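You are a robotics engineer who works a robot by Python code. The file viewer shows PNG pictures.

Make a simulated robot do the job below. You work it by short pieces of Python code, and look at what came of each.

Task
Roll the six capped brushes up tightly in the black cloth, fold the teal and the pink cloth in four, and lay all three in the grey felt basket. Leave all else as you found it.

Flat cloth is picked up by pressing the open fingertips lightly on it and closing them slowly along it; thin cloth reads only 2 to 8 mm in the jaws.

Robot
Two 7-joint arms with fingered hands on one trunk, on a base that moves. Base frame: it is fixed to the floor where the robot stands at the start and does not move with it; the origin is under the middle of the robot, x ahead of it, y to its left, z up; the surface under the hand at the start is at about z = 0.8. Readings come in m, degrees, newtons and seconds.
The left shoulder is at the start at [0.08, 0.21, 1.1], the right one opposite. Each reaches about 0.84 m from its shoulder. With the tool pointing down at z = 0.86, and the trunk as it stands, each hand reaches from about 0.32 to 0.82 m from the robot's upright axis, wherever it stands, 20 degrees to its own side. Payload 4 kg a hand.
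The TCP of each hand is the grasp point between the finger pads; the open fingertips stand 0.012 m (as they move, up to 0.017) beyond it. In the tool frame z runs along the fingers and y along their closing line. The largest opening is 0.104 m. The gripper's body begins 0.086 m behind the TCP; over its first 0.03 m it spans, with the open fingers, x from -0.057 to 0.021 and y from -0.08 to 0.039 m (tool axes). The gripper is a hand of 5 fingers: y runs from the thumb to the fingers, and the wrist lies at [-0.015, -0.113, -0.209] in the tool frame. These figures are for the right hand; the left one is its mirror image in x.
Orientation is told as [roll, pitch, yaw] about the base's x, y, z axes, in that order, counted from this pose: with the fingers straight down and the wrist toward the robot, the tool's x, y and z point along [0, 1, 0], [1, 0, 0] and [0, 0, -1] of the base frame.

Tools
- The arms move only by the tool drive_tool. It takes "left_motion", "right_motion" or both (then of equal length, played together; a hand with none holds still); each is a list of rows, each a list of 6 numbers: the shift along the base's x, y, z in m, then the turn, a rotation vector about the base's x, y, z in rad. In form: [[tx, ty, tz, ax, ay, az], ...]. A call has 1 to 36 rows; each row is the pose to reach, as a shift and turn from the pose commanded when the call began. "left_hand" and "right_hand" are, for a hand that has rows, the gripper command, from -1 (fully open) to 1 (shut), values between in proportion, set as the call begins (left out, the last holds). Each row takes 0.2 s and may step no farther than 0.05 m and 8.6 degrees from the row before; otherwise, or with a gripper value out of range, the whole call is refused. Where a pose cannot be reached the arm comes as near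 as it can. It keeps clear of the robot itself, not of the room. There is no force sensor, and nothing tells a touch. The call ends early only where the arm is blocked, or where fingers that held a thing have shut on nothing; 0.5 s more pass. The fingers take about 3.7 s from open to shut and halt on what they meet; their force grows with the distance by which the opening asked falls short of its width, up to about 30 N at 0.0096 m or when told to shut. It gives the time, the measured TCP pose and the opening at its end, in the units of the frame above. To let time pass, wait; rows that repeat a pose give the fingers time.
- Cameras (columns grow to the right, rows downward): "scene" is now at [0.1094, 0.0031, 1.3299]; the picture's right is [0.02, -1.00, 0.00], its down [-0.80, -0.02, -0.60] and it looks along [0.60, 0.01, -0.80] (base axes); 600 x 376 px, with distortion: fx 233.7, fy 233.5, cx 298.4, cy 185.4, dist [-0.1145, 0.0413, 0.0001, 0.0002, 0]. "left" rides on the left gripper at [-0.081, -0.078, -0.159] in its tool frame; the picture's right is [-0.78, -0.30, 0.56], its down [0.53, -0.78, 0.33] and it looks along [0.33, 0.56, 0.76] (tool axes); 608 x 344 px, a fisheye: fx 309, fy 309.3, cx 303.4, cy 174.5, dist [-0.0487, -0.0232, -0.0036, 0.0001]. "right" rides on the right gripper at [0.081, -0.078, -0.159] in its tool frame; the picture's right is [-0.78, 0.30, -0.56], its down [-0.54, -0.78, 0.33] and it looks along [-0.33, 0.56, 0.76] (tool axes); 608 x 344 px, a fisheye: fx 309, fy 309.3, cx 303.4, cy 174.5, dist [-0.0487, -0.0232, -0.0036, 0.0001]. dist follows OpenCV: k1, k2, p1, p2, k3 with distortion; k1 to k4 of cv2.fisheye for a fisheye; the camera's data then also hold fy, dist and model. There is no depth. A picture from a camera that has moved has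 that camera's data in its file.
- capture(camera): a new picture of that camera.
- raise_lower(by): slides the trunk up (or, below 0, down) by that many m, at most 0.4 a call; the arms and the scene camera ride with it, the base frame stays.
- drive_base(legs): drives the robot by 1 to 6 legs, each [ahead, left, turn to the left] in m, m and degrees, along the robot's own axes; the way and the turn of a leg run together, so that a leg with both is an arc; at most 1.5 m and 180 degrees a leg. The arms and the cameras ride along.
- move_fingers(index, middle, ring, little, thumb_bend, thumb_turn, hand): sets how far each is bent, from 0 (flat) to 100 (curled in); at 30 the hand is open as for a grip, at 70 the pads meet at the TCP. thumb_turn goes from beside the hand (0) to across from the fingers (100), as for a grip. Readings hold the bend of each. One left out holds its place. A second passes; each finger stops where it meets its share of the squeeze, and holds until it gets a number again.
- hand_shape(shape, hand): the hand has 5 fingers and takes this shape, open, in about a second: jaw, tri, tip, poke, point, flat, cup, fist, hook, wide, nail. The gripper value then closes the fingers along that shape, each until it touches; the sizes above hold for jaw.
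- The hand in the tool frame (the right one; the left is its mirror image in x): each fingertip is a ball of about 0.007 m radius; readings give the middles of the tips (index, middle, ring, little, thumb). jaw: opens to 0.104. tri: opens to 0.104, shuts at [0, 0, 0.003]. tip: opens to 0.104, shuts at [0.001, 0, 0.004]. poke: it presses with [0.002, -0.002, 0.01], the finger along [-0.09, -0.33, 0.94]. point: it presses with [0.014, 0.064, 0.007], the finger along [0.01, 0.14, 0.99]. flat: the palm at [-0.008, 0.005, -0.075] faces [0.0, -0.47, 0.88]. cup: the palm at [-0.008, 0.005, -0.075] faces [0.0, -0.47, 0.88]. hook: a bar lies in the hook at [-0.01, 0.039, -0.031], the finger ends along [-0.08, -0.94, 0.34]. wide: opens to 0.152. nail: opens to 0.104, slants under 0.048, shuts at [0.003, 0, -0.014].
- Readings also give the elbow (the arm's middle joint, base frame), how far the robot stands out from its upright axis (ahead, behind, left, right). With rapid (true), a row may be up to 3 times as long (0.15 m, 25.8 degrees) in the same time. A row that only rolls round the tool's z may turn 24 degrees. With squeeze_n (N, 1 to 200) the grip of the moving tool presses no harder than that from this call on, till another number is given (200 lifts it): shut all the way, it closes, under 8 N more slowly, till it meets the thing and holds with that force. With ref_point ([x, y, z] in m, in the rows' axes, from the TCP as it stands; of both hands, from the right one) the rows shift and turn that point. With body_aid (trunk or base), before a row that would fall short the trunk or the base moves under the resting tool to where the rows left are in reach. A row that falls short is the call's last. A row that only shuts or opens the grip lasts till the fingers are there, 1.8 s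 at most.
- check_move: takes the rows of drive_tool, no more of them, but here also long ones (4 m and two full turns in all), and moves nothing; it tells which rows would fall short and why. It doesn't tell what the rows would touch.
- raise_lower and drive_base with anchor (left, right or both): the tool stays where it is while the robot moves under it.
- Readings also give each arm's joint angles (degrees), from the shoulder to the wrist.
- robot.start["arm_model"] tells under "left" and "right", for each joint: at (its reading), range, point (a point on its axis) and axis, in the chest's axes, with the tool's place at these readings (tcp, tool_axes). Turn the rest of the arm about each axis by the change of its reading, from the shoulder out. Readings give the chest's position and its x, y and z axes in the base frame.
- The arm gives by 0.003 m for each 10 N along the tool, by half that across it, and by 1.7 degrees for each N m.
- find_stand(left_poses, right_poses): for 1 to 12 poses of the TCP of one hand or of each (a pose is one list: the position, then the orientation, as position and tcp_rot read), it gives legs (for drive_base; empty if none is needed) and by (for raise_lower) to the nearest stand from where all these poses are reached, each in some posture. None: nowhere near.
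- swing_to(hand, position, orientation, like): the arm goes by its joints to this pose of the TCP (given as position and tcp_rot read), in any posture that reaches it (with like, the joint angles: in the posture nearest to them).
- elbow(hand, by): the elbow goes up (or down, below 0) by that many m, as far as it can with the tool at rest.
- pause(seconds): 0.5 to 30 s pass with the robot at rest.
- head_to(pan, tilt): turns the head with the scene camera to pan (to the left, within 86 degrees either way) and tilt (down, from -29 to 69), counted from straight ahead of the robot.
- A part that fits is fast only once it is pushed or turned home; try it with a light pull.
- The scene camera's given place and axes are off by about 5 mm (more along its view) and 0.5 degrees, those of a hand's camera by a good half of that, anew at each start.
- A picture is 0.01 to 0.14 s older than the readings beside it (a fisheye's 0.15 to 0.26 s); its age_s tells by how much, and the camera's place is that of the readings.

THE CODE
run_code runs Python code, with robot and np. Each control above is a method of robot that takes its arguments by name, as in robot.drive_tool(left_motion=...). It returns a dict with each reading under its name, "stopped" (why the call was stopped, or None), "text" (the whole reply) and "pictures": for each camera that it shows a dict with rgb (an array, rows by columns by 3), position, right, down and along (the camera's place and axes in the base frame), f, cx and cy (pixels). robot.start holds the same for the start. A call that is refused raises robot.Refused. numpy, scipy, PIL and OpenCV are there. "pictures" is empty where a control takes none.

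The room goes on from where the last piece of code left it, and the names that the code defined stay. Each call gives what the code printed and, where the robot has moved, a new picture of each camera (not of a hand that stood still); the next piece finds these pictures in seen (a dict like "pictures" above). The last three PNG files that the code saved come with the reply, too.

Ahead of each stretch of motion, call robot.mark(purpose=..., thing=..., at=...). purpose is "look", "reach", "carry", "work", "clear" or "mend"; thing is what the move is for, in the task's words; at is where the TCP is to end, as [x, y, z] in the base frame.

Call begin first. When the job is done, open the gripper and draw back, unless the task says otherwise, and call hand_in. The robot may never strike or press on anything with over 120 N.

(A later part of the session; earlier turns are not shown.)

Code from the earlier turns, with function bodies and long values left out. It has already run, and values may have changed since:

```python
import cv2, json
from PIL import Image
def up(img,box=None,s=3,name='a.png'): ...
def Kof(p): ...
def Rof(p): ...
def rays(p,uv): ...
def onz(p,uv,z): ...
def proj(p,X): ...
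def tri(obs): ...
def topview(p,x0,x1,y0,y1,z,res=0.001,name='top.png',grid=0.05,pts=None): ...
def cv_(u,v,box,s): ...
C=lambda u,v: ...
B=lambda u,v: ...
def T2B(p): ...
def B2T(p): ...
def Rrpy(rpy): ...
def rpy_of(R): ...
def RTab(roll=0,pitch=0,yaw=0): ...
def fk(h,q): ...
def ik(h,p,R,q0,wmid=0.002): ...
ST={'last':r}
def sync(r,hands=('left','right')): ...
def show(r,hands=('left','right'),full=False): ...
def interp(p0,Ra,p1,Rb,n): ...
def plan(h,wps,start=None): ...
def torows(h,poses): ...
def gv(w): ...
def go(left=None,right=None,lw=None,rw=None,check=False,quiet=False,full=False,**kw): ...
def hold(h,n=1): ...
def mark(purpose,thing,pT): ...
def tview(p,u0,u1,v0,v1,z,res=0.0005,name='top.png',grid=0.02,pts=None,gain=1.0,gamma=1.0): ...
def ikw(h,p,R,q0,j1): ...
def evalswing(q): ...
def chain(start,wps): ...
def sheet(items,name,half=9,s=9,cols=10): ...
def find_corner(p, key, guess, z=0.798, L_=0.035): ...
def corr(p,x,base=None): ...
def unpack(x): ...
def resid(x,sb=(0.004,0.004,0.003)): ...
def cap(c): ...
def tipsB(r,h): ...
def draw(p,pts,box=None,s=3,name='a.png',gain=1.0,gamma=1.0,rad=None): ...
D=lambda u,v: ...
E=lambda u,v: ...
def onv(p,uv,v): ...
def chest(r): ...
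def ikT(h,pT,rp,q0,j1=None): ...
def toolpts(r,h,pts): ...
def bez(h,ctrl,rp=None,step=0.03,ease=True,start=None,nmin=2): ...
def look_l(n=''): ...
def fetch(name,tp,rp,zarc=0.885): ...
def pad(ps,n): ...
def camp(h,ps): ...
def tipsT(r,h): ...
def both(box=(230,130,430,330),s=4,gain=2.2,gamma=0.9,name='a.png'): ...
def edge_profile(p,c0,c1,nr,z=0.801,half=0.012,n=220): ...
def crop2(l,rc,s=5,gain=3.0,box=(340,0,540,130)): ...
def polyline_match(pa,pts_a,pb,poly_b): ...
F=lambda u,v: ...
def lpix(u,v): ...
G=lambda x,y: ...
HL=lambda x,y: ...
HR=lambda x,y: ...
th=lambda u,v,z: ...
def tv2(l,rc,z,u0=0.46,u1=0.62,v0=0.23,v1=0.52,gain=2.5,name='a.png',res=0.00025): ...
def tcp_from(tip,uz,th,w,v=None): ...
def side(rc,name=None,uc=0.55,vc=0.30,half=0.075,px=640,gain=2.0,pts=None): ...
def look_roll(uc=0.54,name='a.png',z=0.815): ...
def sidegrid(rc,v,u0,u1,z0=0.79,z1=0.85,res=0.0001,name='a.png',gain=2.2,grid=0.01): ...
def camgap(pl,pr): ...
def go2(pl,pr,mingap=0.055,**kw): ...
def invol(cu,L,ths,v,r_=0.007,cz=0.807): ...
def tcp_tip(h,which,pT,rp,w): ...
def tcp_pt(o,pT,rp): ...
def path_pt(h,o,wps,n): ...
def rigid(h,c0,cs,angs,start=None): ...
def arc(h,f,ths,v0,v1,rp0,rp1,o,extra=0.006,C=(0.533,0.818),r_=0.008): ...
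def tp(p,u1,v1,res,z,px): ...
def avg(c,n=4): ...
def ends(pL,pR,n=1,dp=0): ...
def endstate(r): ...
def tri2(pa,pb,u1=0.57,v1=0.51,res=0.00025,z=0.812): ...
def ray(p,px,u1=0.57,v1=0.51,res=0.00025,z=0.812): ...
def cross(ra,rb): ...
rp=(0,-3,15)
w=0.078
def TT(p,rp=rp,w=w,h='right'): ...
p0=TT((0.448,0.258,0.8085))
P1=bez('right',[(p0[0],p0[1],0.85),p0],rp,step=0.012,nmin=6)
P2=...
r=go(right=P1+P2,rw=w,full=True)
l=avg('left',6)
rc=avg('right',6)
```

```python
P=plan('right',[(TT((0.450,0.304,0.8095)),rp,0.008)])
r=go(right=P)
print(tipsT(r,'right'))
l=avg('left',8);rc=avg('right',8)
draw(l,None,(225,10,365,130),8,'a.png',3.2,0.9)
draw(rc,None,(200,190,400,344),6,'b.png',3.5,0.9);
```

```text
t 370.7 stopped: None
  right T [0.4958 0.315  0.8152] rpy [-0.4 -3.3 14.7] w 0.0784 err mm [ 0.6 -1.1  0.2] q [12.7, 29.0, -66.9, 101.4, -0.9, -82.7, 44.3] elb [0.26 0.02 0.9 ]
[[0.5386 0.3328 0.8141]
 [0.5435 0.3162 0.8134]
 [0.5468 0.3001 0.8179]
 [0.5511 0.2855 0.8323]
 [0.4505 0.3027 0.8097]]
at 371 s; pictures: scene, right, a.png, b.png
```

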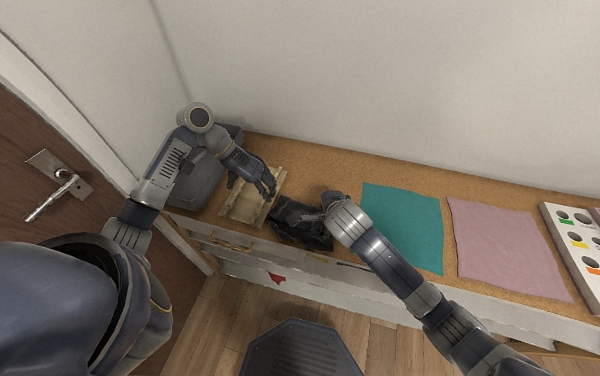

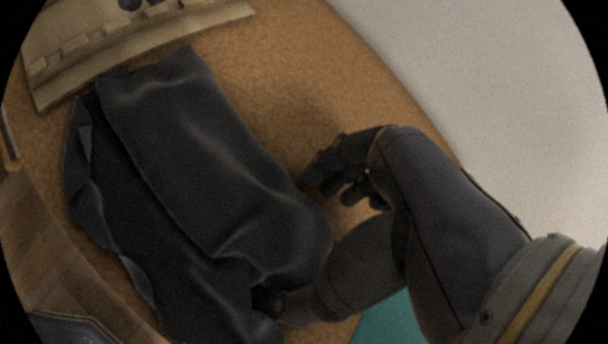

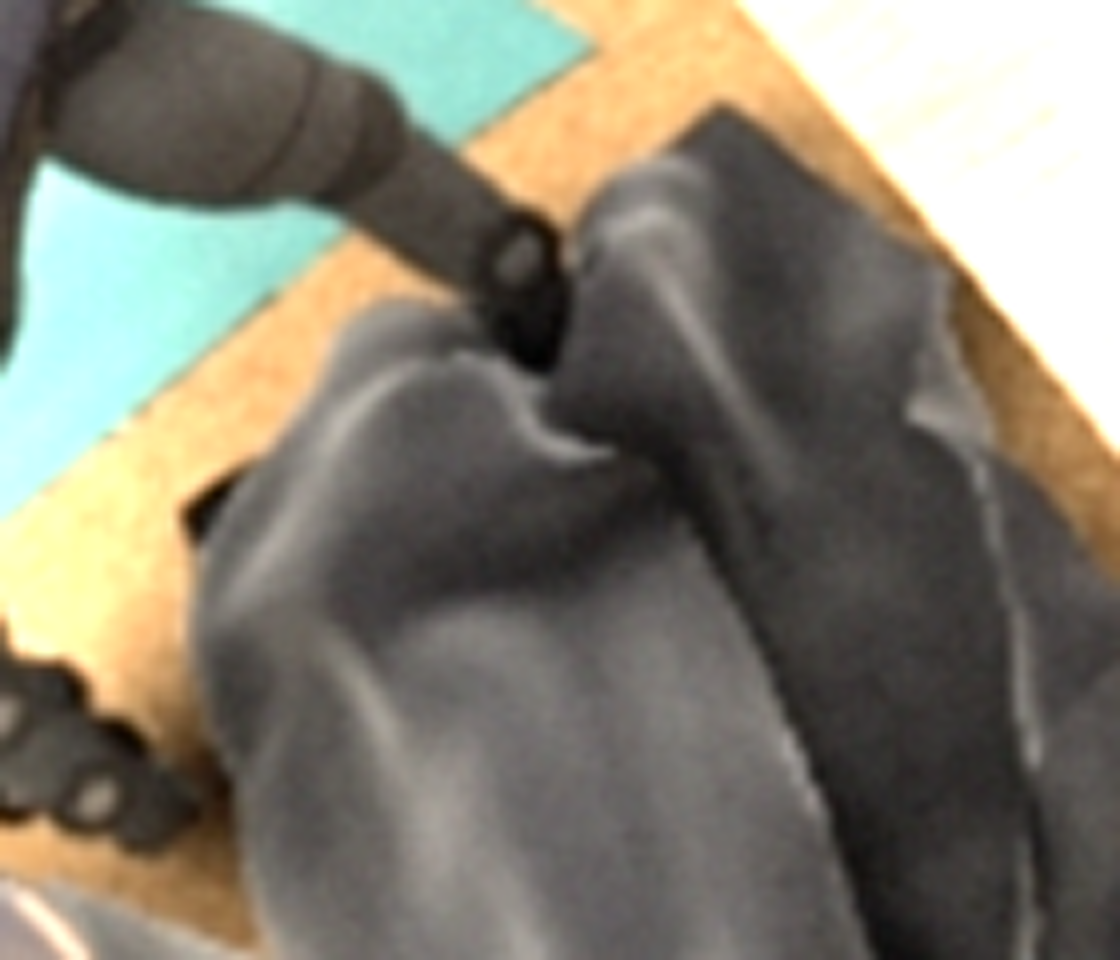

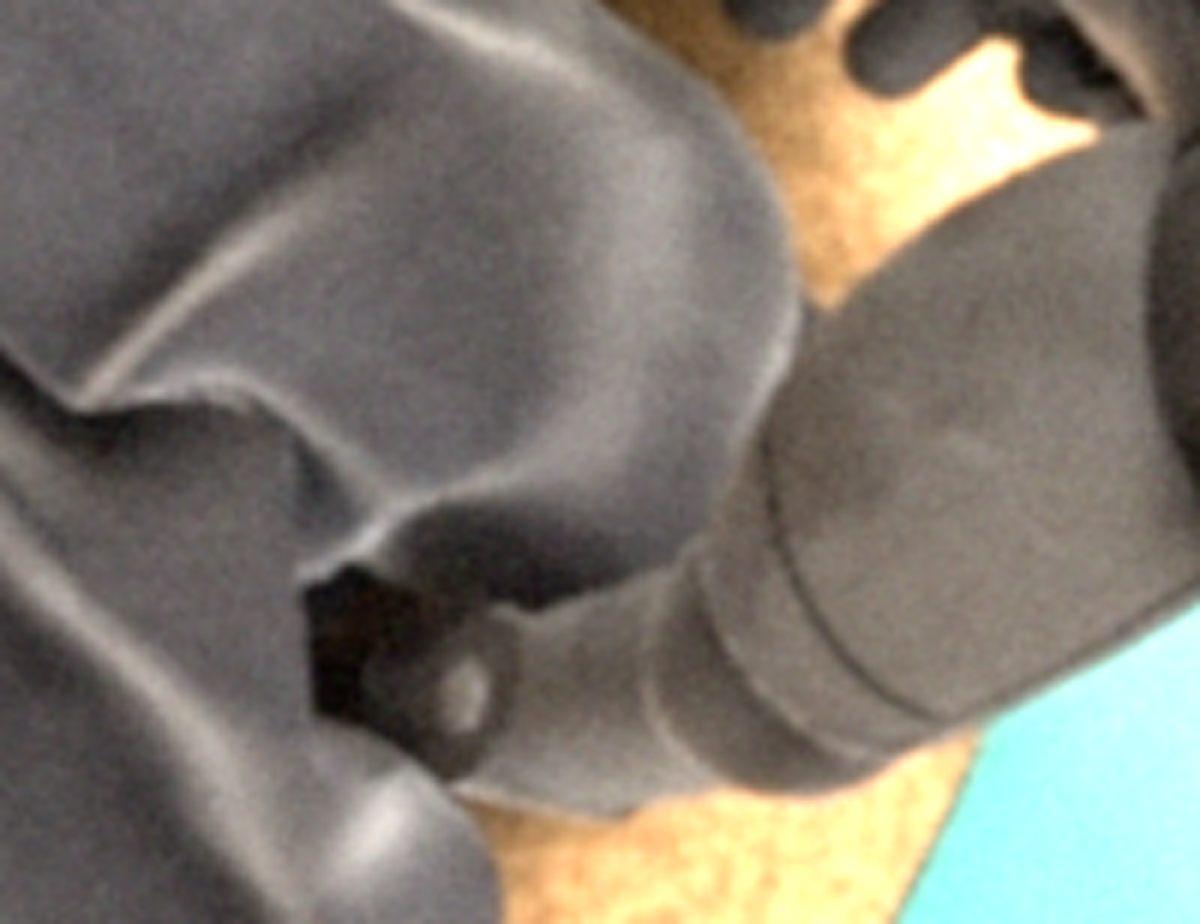

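```python
mark('reach','black cloth tail',(0.431,0.308,0.8115))
P=bez('right',[(0.496,0.313,0.862),(0.46,0.308,0.875),(0.431,0.308,0.862),(0.431,0.308,0.848)],(0,0,3),step=0.016,nmin=9)
r=go(right=P,rw=0.028)
print(tipsT(r,'right'))
l=avg('left',8);rc=avg('right',8)
tview(rc,0.37,0.57,0.23,0.51,0.812,0.00025,'top.png',0.02,gain=3.0)
tview(l,0.37,0.57,0.23,0.51,0.812,0.00025,'a.png',0.02,gain=3.0);
```

```text
t 373.0 stopped: None
  right T [0.4319 0.3072 0.8483] rpy [-0.3 -0.2  3. ] w 0.0281 err mm [ 0.9 -0.8  0.3] q [4.6, 28.4, -66.0, 111.2, -6.5, -103.8, 57.9] elb [0.26 0.04 0.89]
[[0.4528 0.3147 0.8435]
 [0.4533 0.2967 0.8445]
 [0.4547 0.2801 0.8477]
 [0.4585 0.2664 0.8611]
 [0.4098 0.3062 0.8456]]
at 373 s; pictures: scene, right, top.png, a.png
```

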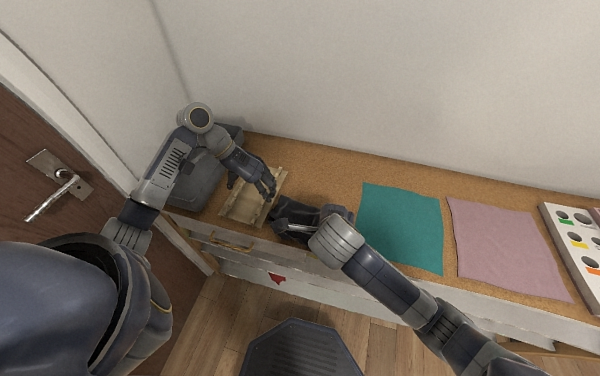

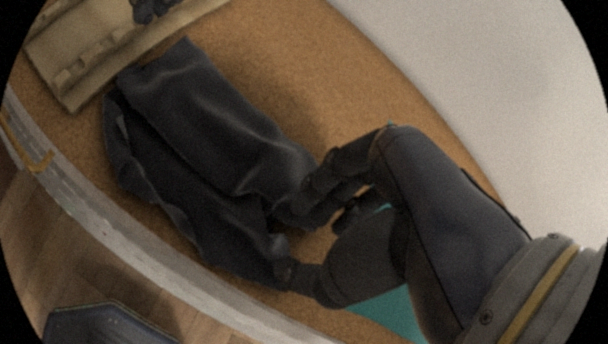

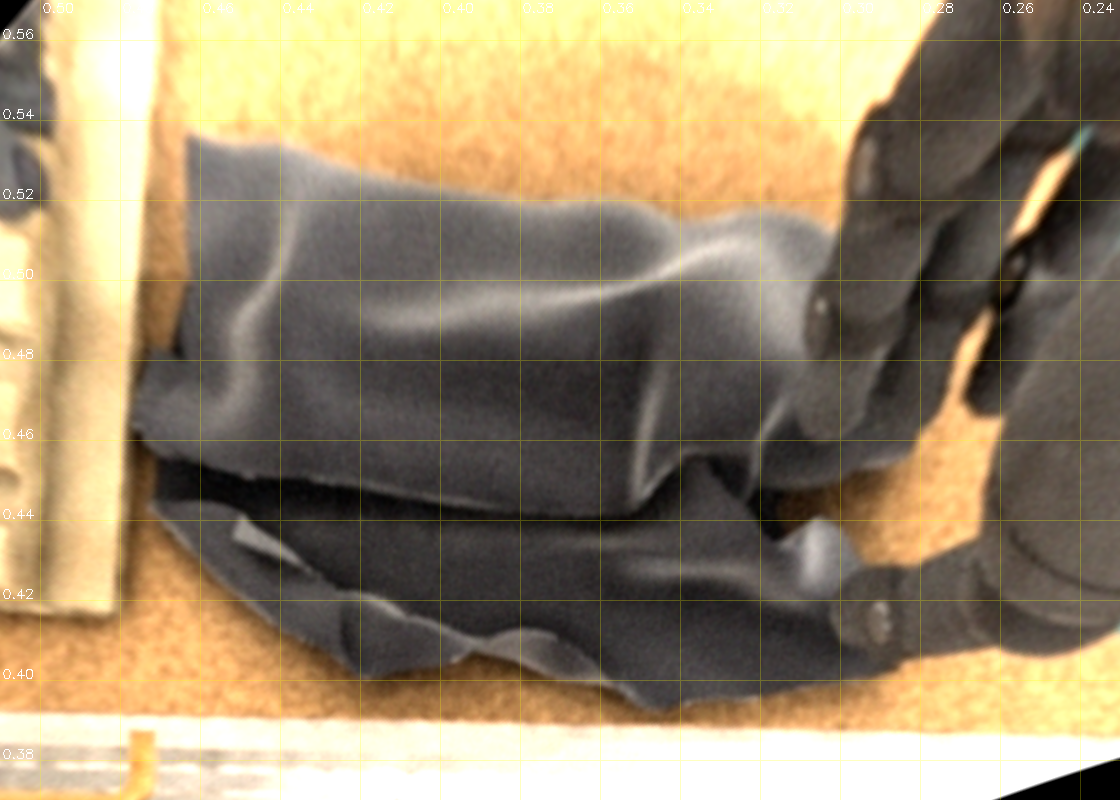

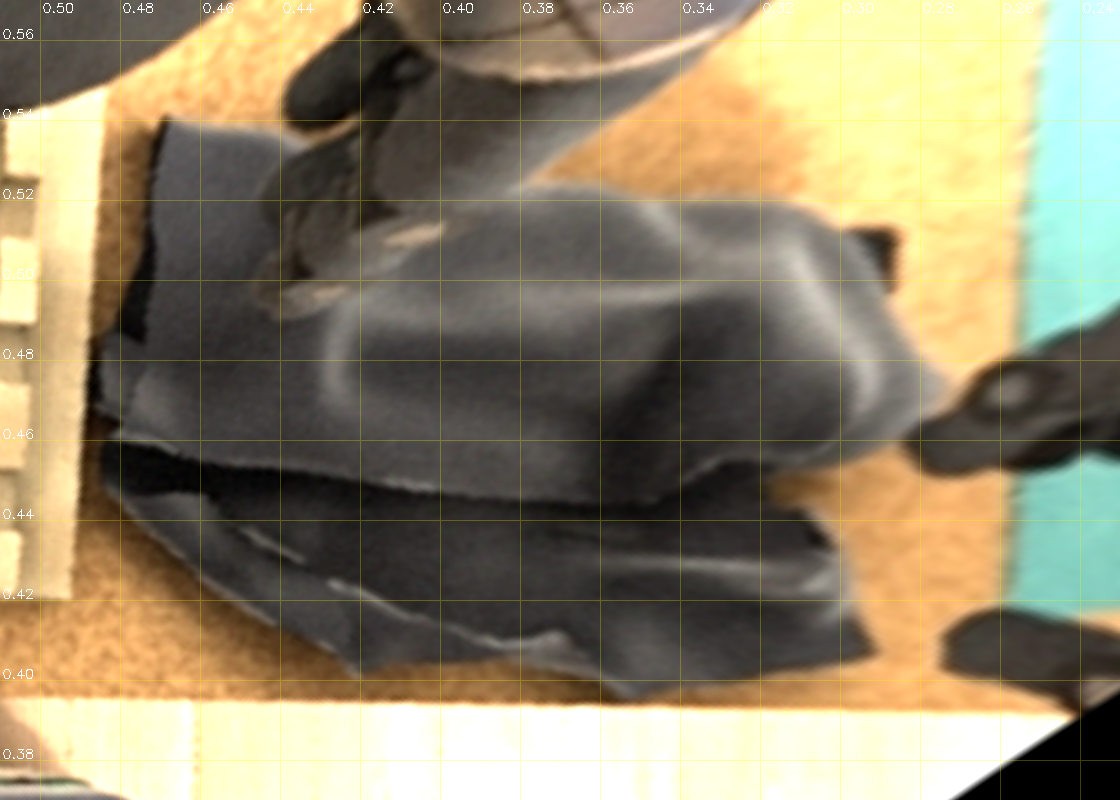

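```python
P=plan('right',[((0.4275,0.311,0.822),(0,0,3),0.014),((0.4275,0.311,0.811),(0,0,3),0.006)])
go(right=P,quiet=True)
r=go(right=hold('right',6),rw=0,squeeze_n=16)
mark('work','black cloth tail',(0.44,0.35,0.875))
P=bez('right',[(0.428,0.315,0.85),(0.44,0.35,0.875)],(0,0,3),step=0.015)
r=go(right=P)
l=avg('left',8);rc=avg('right',8)
draw(l,None,(205,0,385,160),6,'a.png',3.0,0.9)
draw(rc,None,(120,100,420,344),4,'b.png',3.2,0.9);
```

```text
t 376.9 stopped: None
  right T [0.4282 0.3096 0.812 ] rpy [-0.4 -0.2  3. ] w 0.0 err mm [ 0.7 -1.4  1. ] q [8.2, 22.4, -69.9, 108.1, -11.4, -97.0, 57.8] elb [0.23 0.04 0.88]
t 378.7 stopped: None
  right T [0.4407 0.3494 0.8751] rpy [-0.4 -0.1  3. ] w 0.0 err mm [ 0.7 -0.6  0.1] q [-8.1, 38.4, -59.1, 104.6, -0.8, -108.4, 63.0] elb [0.31 0.08 0.92]
at 379 s; pictures: scene, right, a.png, b.png
```

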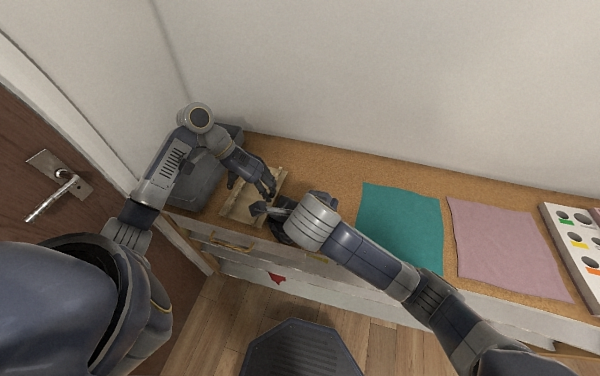

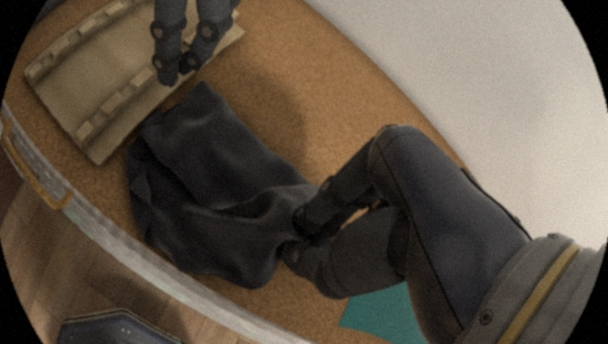

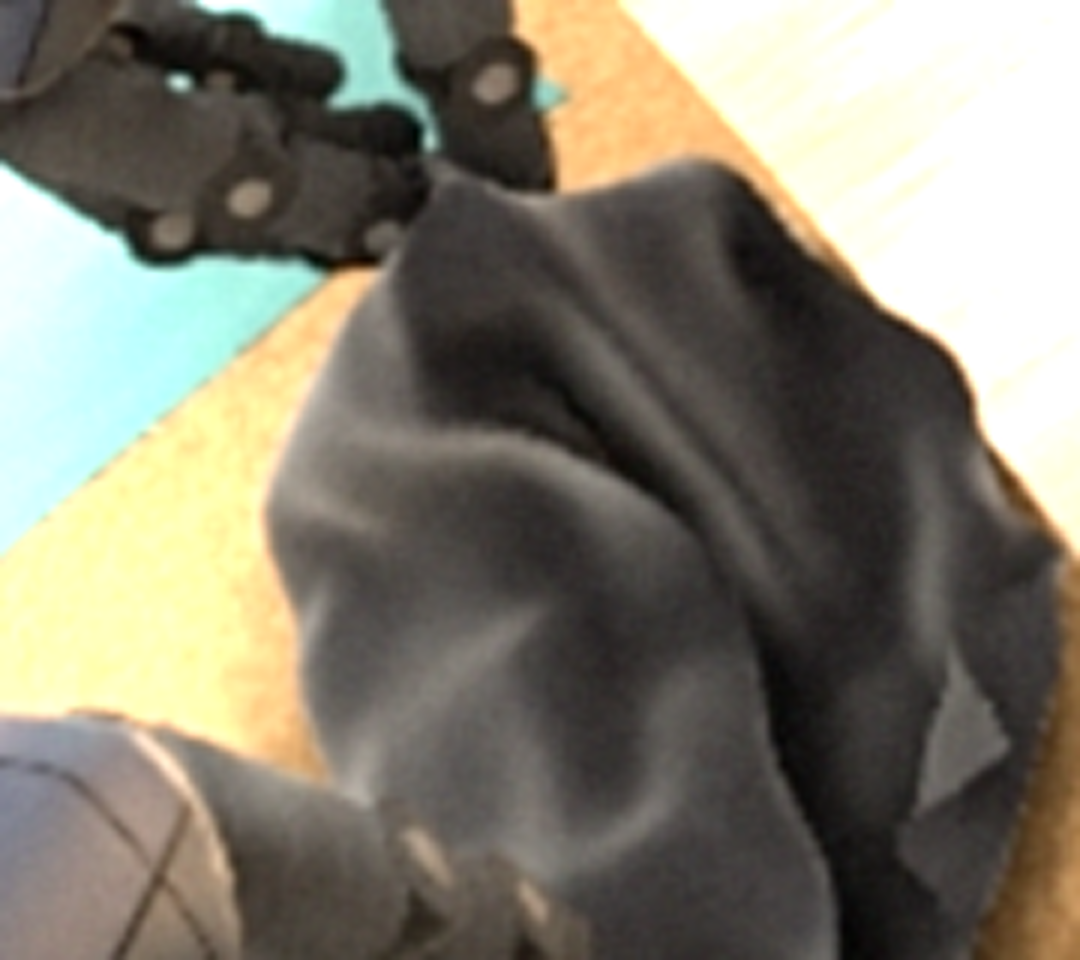

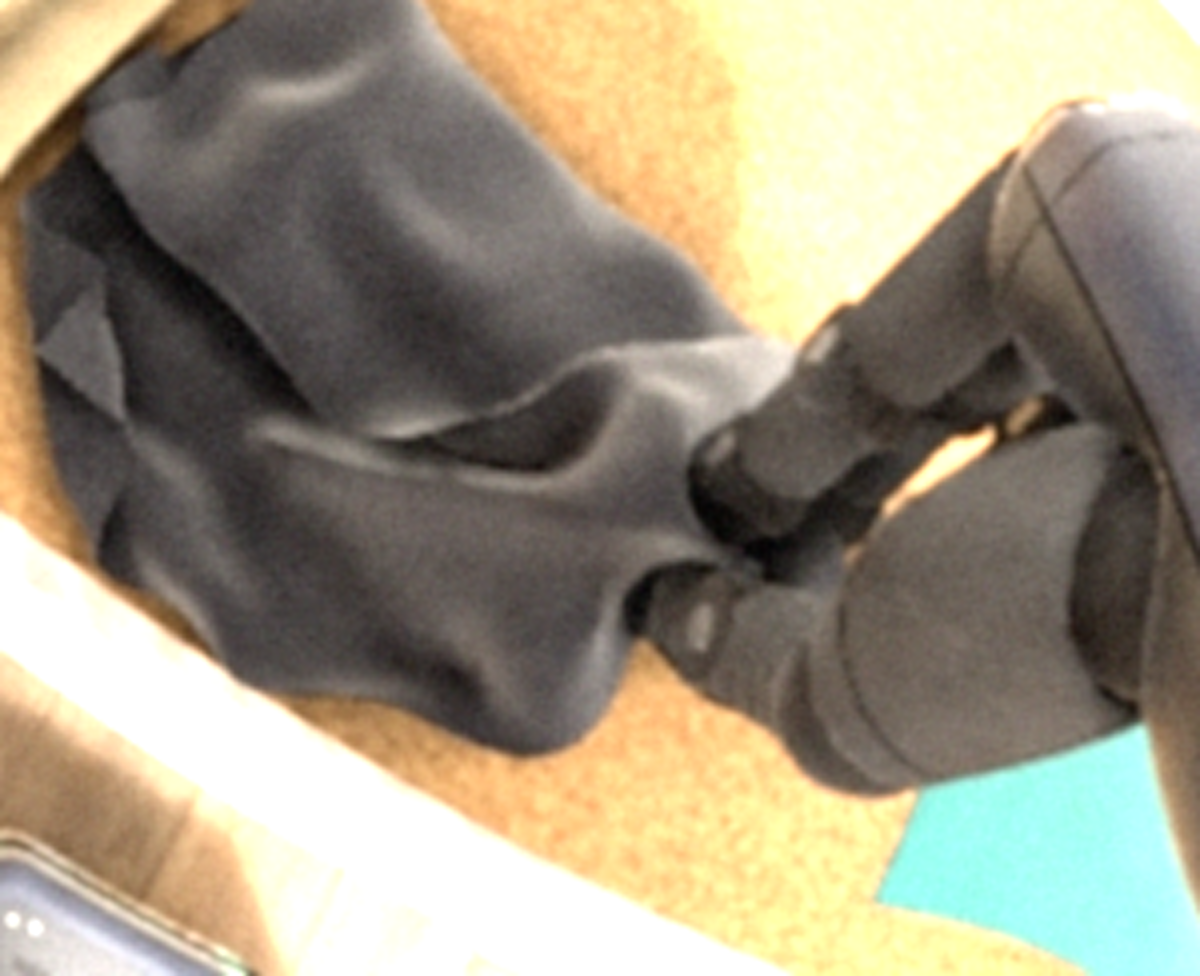

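```python
P=bez('right',[(0.438,0.372,0.862),(0.434,0.379,0.832)],(0,0,3),step=0.012)
r=go(right=P,quiet=True)
mark('reach','black cloth roll',(0.488,0.312,0.87))
r=go(right=hold('right',4),rw=0.03,quiet=True)
P=bez('right',[(0.436,0.378,0.885),(0.47,0.32,0.89),(0.488,0.305,0.872)],(0,-1,15),step=0.02)
r=go(right=P,rw=0.074)
l=avg('left',8);rc=avg('right',8)
tview(rc,0.37,0.57,0.23,0.51,0.812,0.00025,'top.png',0.02,gain=3.0)
tview(l,0.37,0.57,0.23,0.51,0.812,0.00025,'a.png',0.02,gain=3.0);
```

```text
t 383.9 stopped: None
  right T [0.4891 0.304  0.8717] rpy [-0.3 -1.1 15. ] w 0.0726 err mm [ 1.1 -1.  -0.3] q [8.8, 35.2, -59.6, 107.2, 6.3, -94.7, 41.8] elb [0.29 0.03 0.91]
at 384 s; pictures: scene, right, top.png, a.png
```

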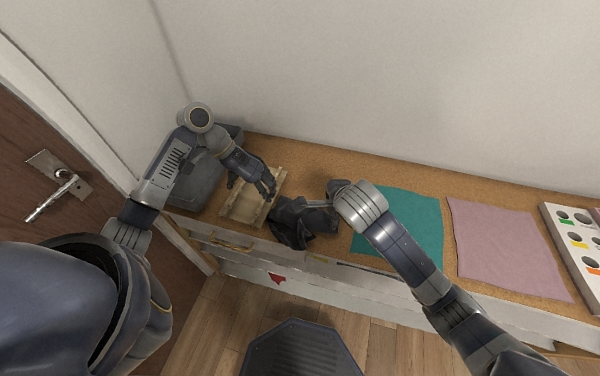

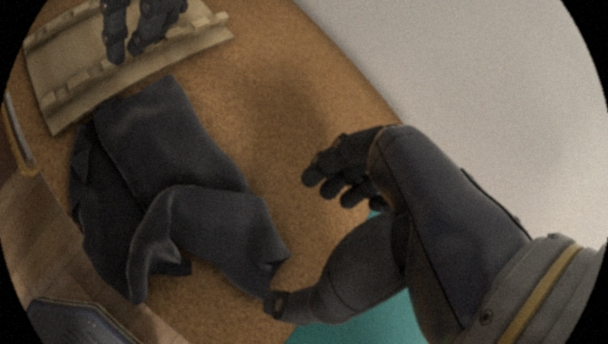

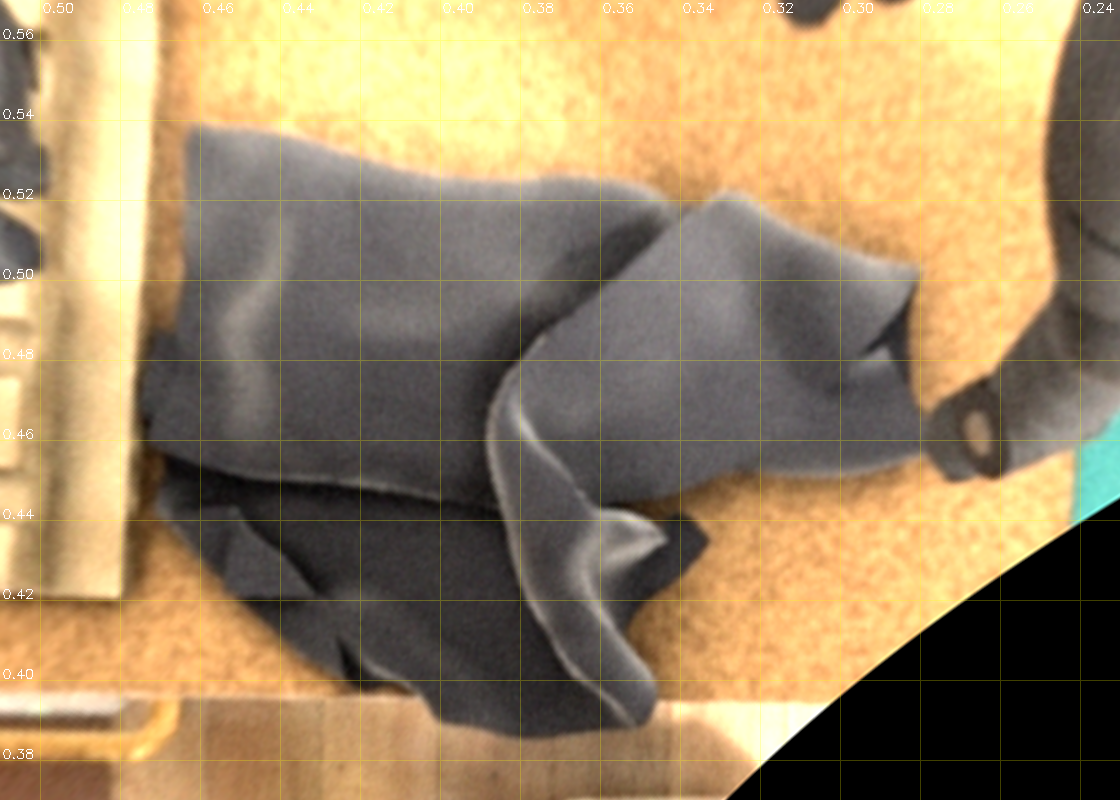

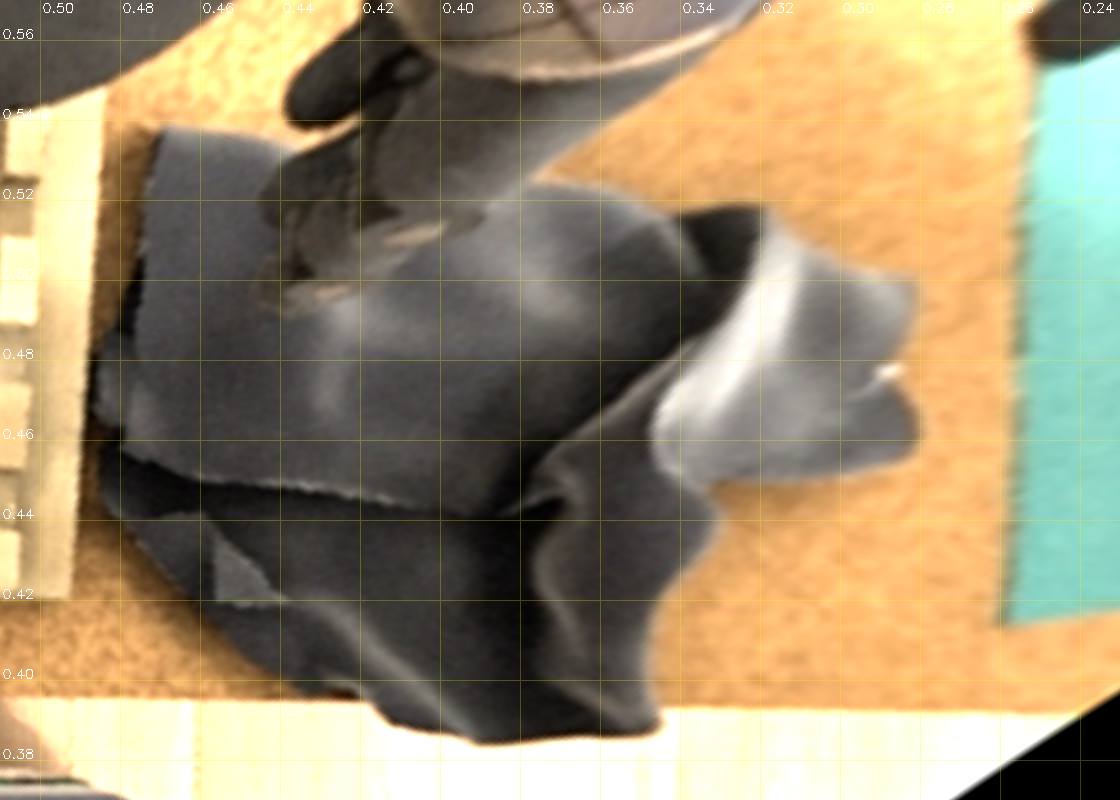

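```python
l=avg('left',24);rc=avg('right',24);s=avg('scene',12)
def enh(p,box,sc,name,lo=None,hi=None):
    g=p['rgb'].mean(2)[box[1]:box[3],box[0]:box[2]]
    a=cv2.resize(g,None,fx=sc,fy=sc,interpolation=cv2.INTER_CUBIC)
    lo=np.percentile(g,3) if lo is None else lo;hi=np.percentile(g,55) if hi is None else hi
    b=np.clip((a-lo)/(hi-lo),0,1)*255
    hp=a-cv2.GaussianBlur(a,(0,0),sc*2.5);c=np.clip(128+hp*45,0,255)
    Image.fromarray(np.hstack([b,c]).astype(np.uint8)).save(name);print(lo,hi)
enh(rc,(170,170,305,320),5,'a.png',22,58)
enh(l,(235,25,335,115),7,'b.png',30,80)
draw(s,None,(255,175,365,260),10,'top.png',2.6,1.0);
```

```text
22 58
30 80
at 384 s; pictures: a.png, b.png, top.png
```

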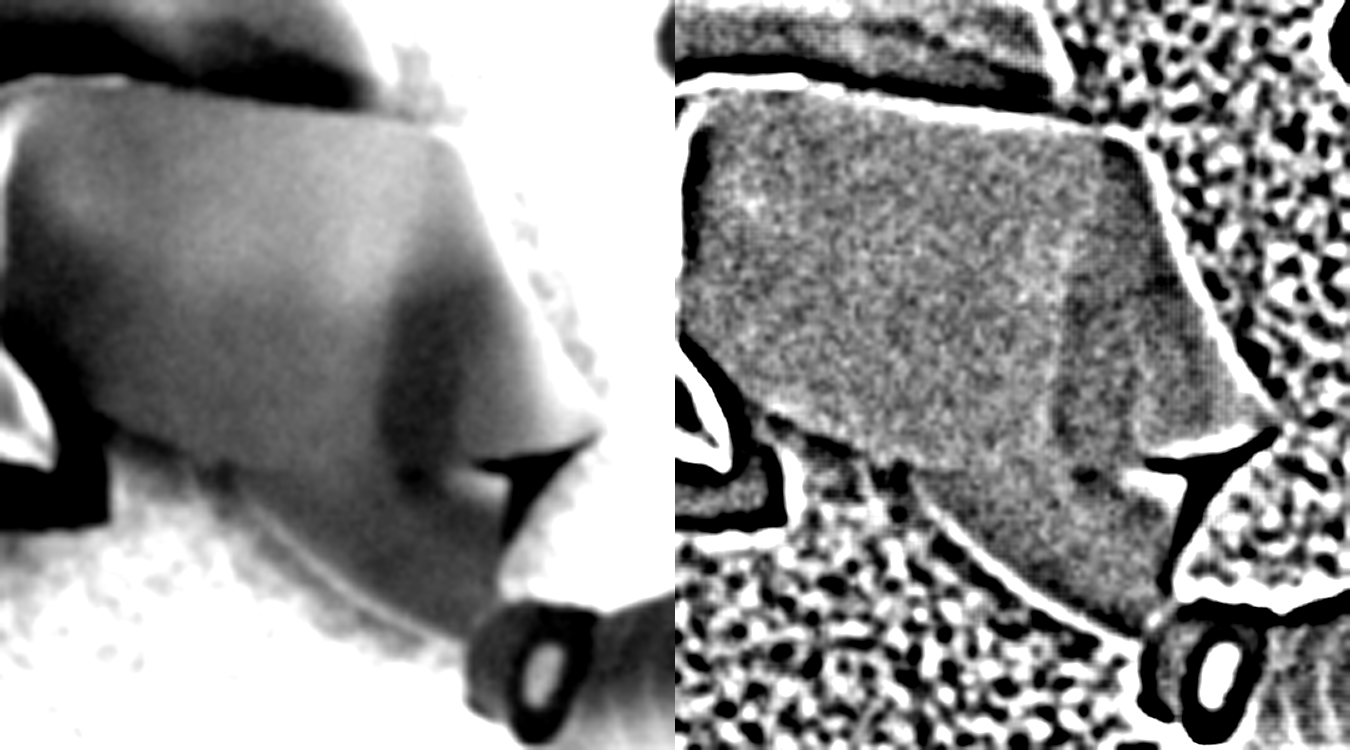

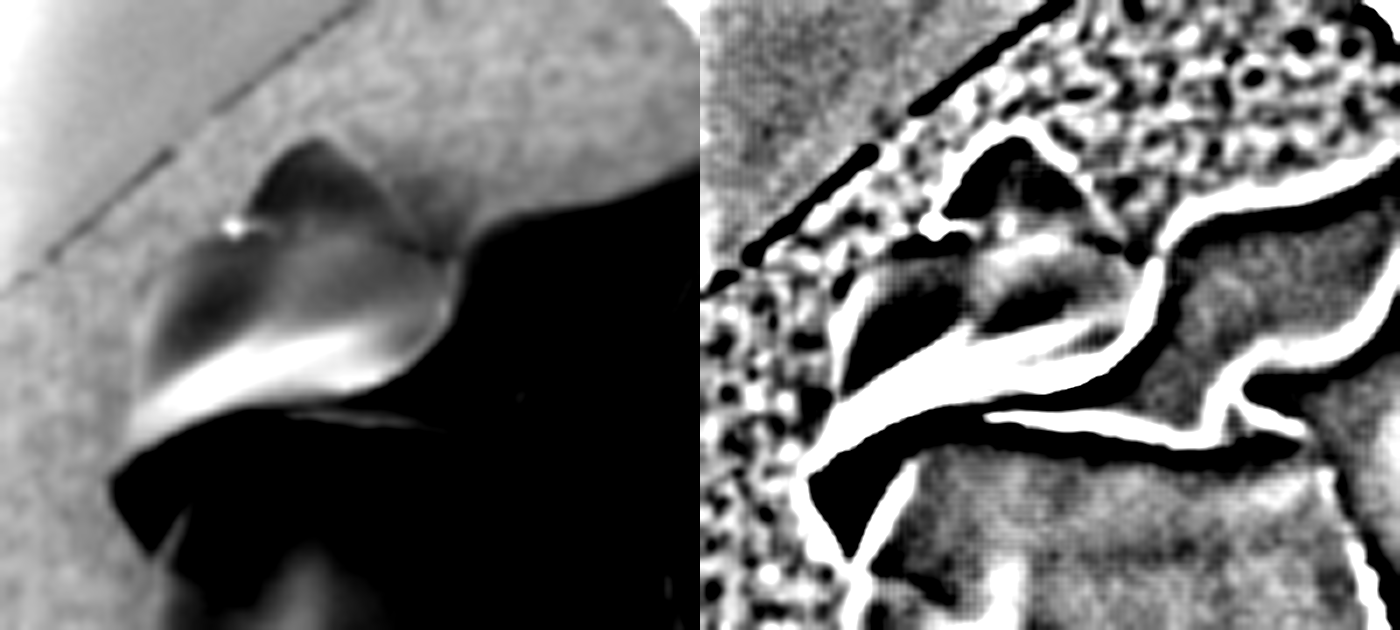

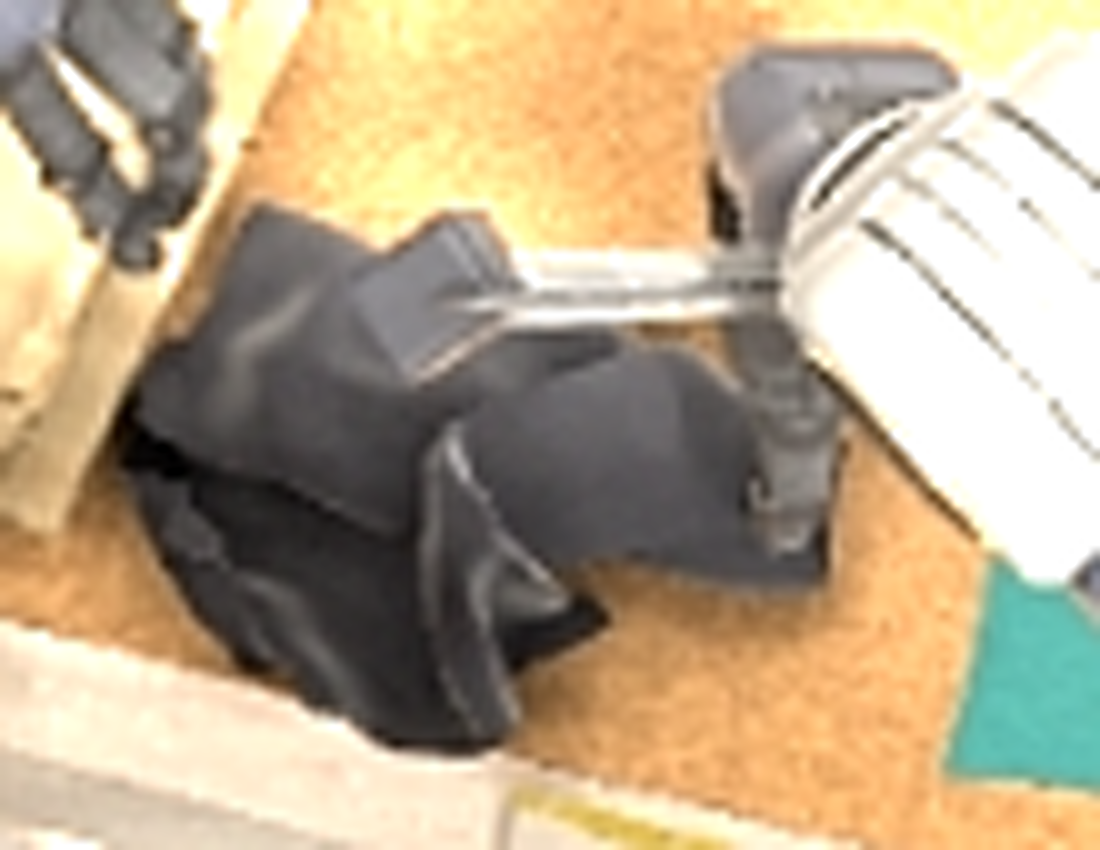

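```python
rp=(0,-1.3,15)
pj=(0.4835,0.3155,0.811)
mark('reach','black cloth roll',pj)
P=bez('right',[(pj[0],pj[1],0.85),(pj[0],pj[1],0.814)],rp,step=0.016,nmin=5)+[(T2B(pj),RTab(*rp))]
r=go(right=P,rw=0.083)
print(tipsT(r,'right'))
rc=avg('right',6);draw(rc,None,(180,120,420,344),4,'a.png',3.2,0.9)
r=go(right=hold('right',7),rw=0.0,squeeze_n=10,full=True)
print(tipsT(r,'right'))
l=avg('left',8);rc=avg('right',8)
draw(rc,None,(180,120,420,344),4,'b.png',3.2,0.9)
draw(l,None,(205,0,385,160),6,'top.png',3.0,0.9);
```

```text
t 385.4 stopped: None
  right T [0.4841 0.3145 0.8118] rpy [-0.4 -1.5 14.9] w 0.0815 err mm [ 0.6 -1.   0.8] q [12.0, 27.4, -65.8, 102.2, -0.9, -84.3, 43.1] elb [0.25 0.03 0.89]
[[0.5293 0.3329 0.8094]
 [0.5347 0.3158 0.8095]
 [0.5386 0.3005 0.8138]
 [0.5398 0.286  0.8275]
 [0.4369 0.3019 0.8073]]
t 389.4 stopped: None
  right T [0.4844 0.3142 0.8126] rpy [-0.4 -1.4 14.8] w 0.0372 err mm [ 0.9 -1.3  1.6] q [11.7, 27.6, -65.6, 102.1, -0.7, -84.6, 43.3] elb [0.25 0.03 0.89]
    tips [[0.0063, 0.0213, 0.0037], [-0.0109, 0.019, 0.0051], [-0.0273, 0.0134, 0.0007], [-0.043, 0.043, -0.0121], [0.0001, -0.0354, 0.0027]] [58.0, 60.0, 65.0, 44.0, 53.0, 100.0]
[[0.5035 0.3257 0.8094]
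 [0.5057 0.3085 0.808 ]
 [0.5043 0.2912 0.8124]
 [0.5366 0.2836 0.826 ]
 [0.4502 0.3052 0.809 ]]
at 389 s; pictures: scene, right, a.png, b.png, top.png
```

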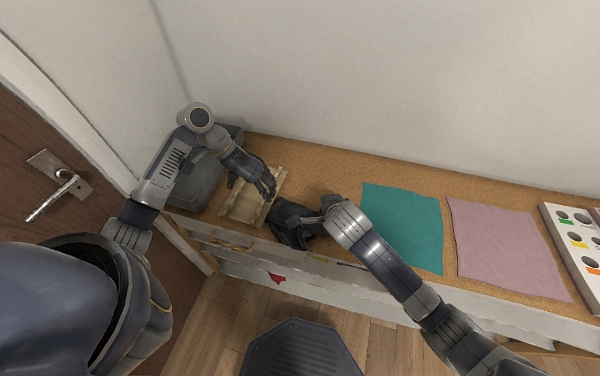

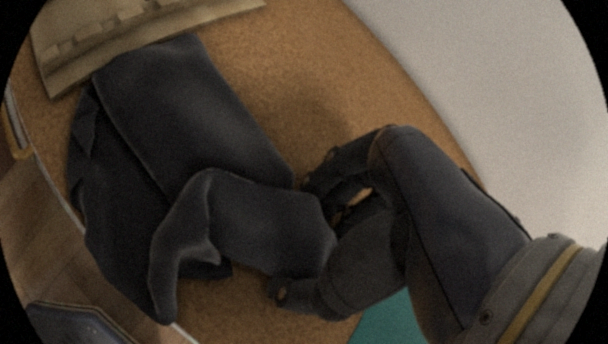

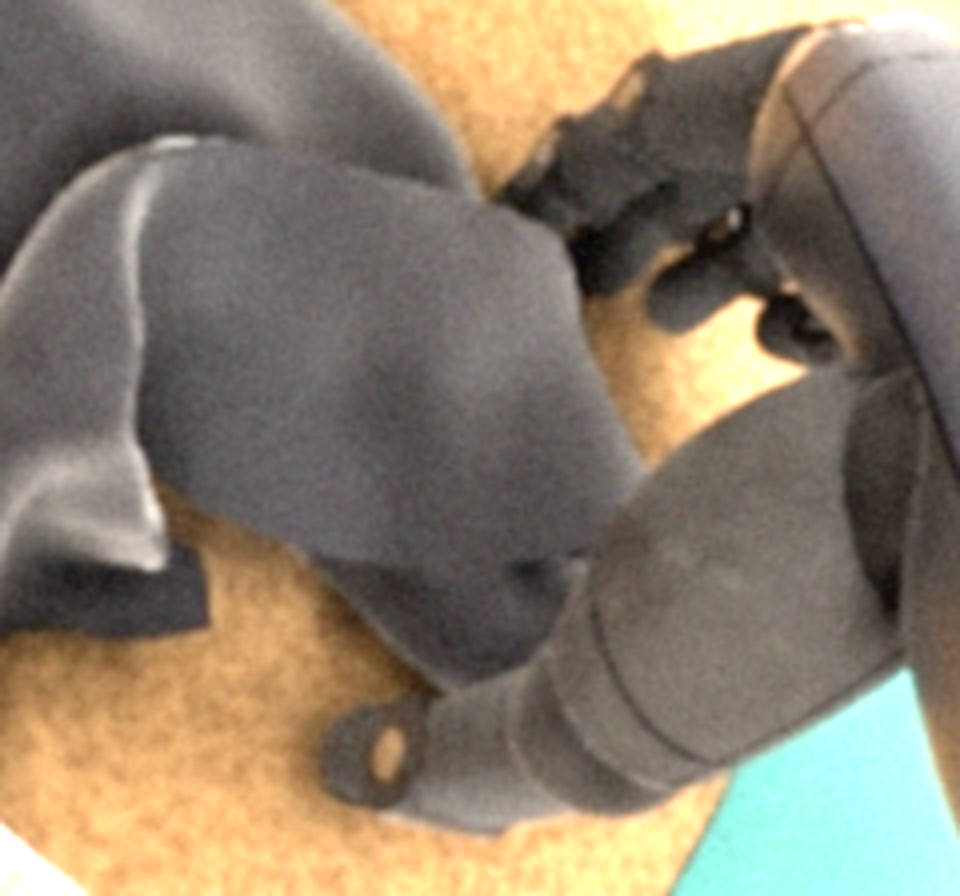

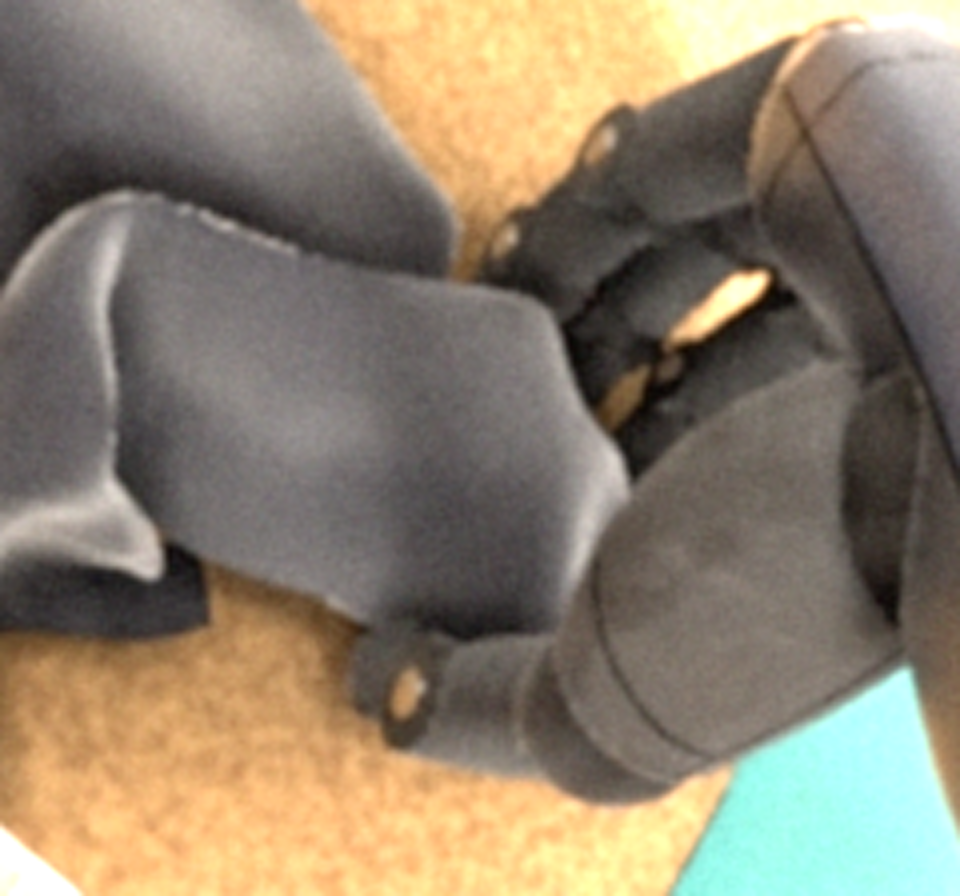

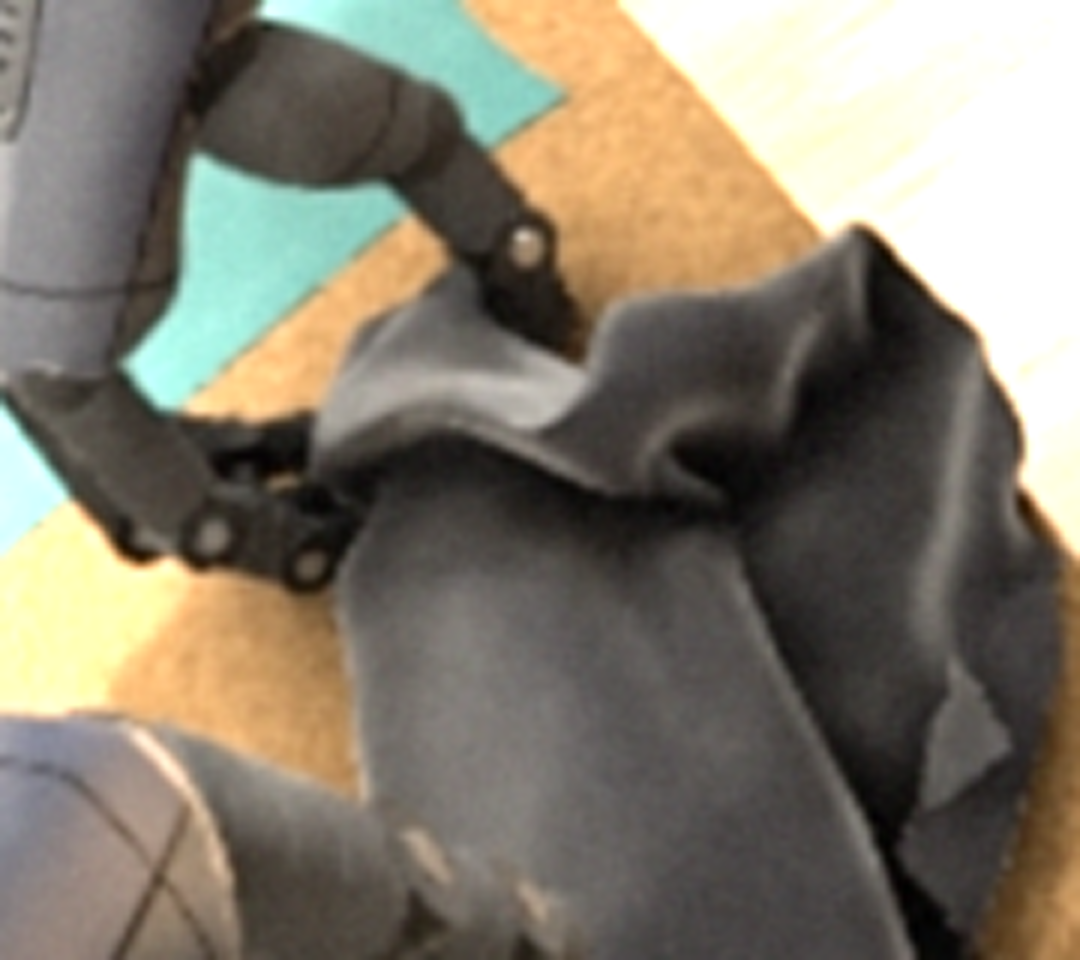

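```python
l0,rc0=l,rc
mark('work','black cloth roll',(pj[0],pj[1],0.824))
P=plan('right',[((pj[0],pj[1],0.824),rp,0.003)])
r=go(right=P,full=True)
print(tipsT(r,'right'))
l=avg('left',8);rc=avg('right',8)
Image.fromarray(np.hstack([draw(rc0,None,(60,20,400,344),2,None,3.0,0.9),draw(rc,None,(60,20,400,344),2,None,3.0,0.9)])).save('b.png')
Image.fromarray(np.hstack([draw(l0,None,(225,20,385,220),4,None,3.0,0.9),draw(l,None,(225,20,385,220),4,None,3.0,0.9)])).save('a.png')
```

```text
t 390.9 stopped: None
  right T [0.4838 0.3141 0.826 ] rpy [-0.4 -1.6 14.9] w 0.0275 err mm [ 0.3 -1.4  2. ] q [10.8, 29.0, -64.5, 103.5, 0.3, -86.8, 43.2] elb [0.26 0.03 0.9 ]
    tips [[0.0058, 0.0161, 0.0029], [-0.0114, 0.0111, 0.0031], [-0.0267, 0.0113, 0.0018], [-0.043, 0.043, -0.0121], [0.001, -0.025, 0.0018]] [64.0, 68.0, 67.0, 44.0, 54.0, 100.0]
[[0.4979 0.3238 0.8235]
 [0.4975 0.3059 0.8233]
 [0.5016 0.2912 0.8247]
 [0.536  0.2836 0.8396]
 [0.4594 0.3086 0.8235]]
at 392 s; pictures: scene, right, b.png, a.png
```

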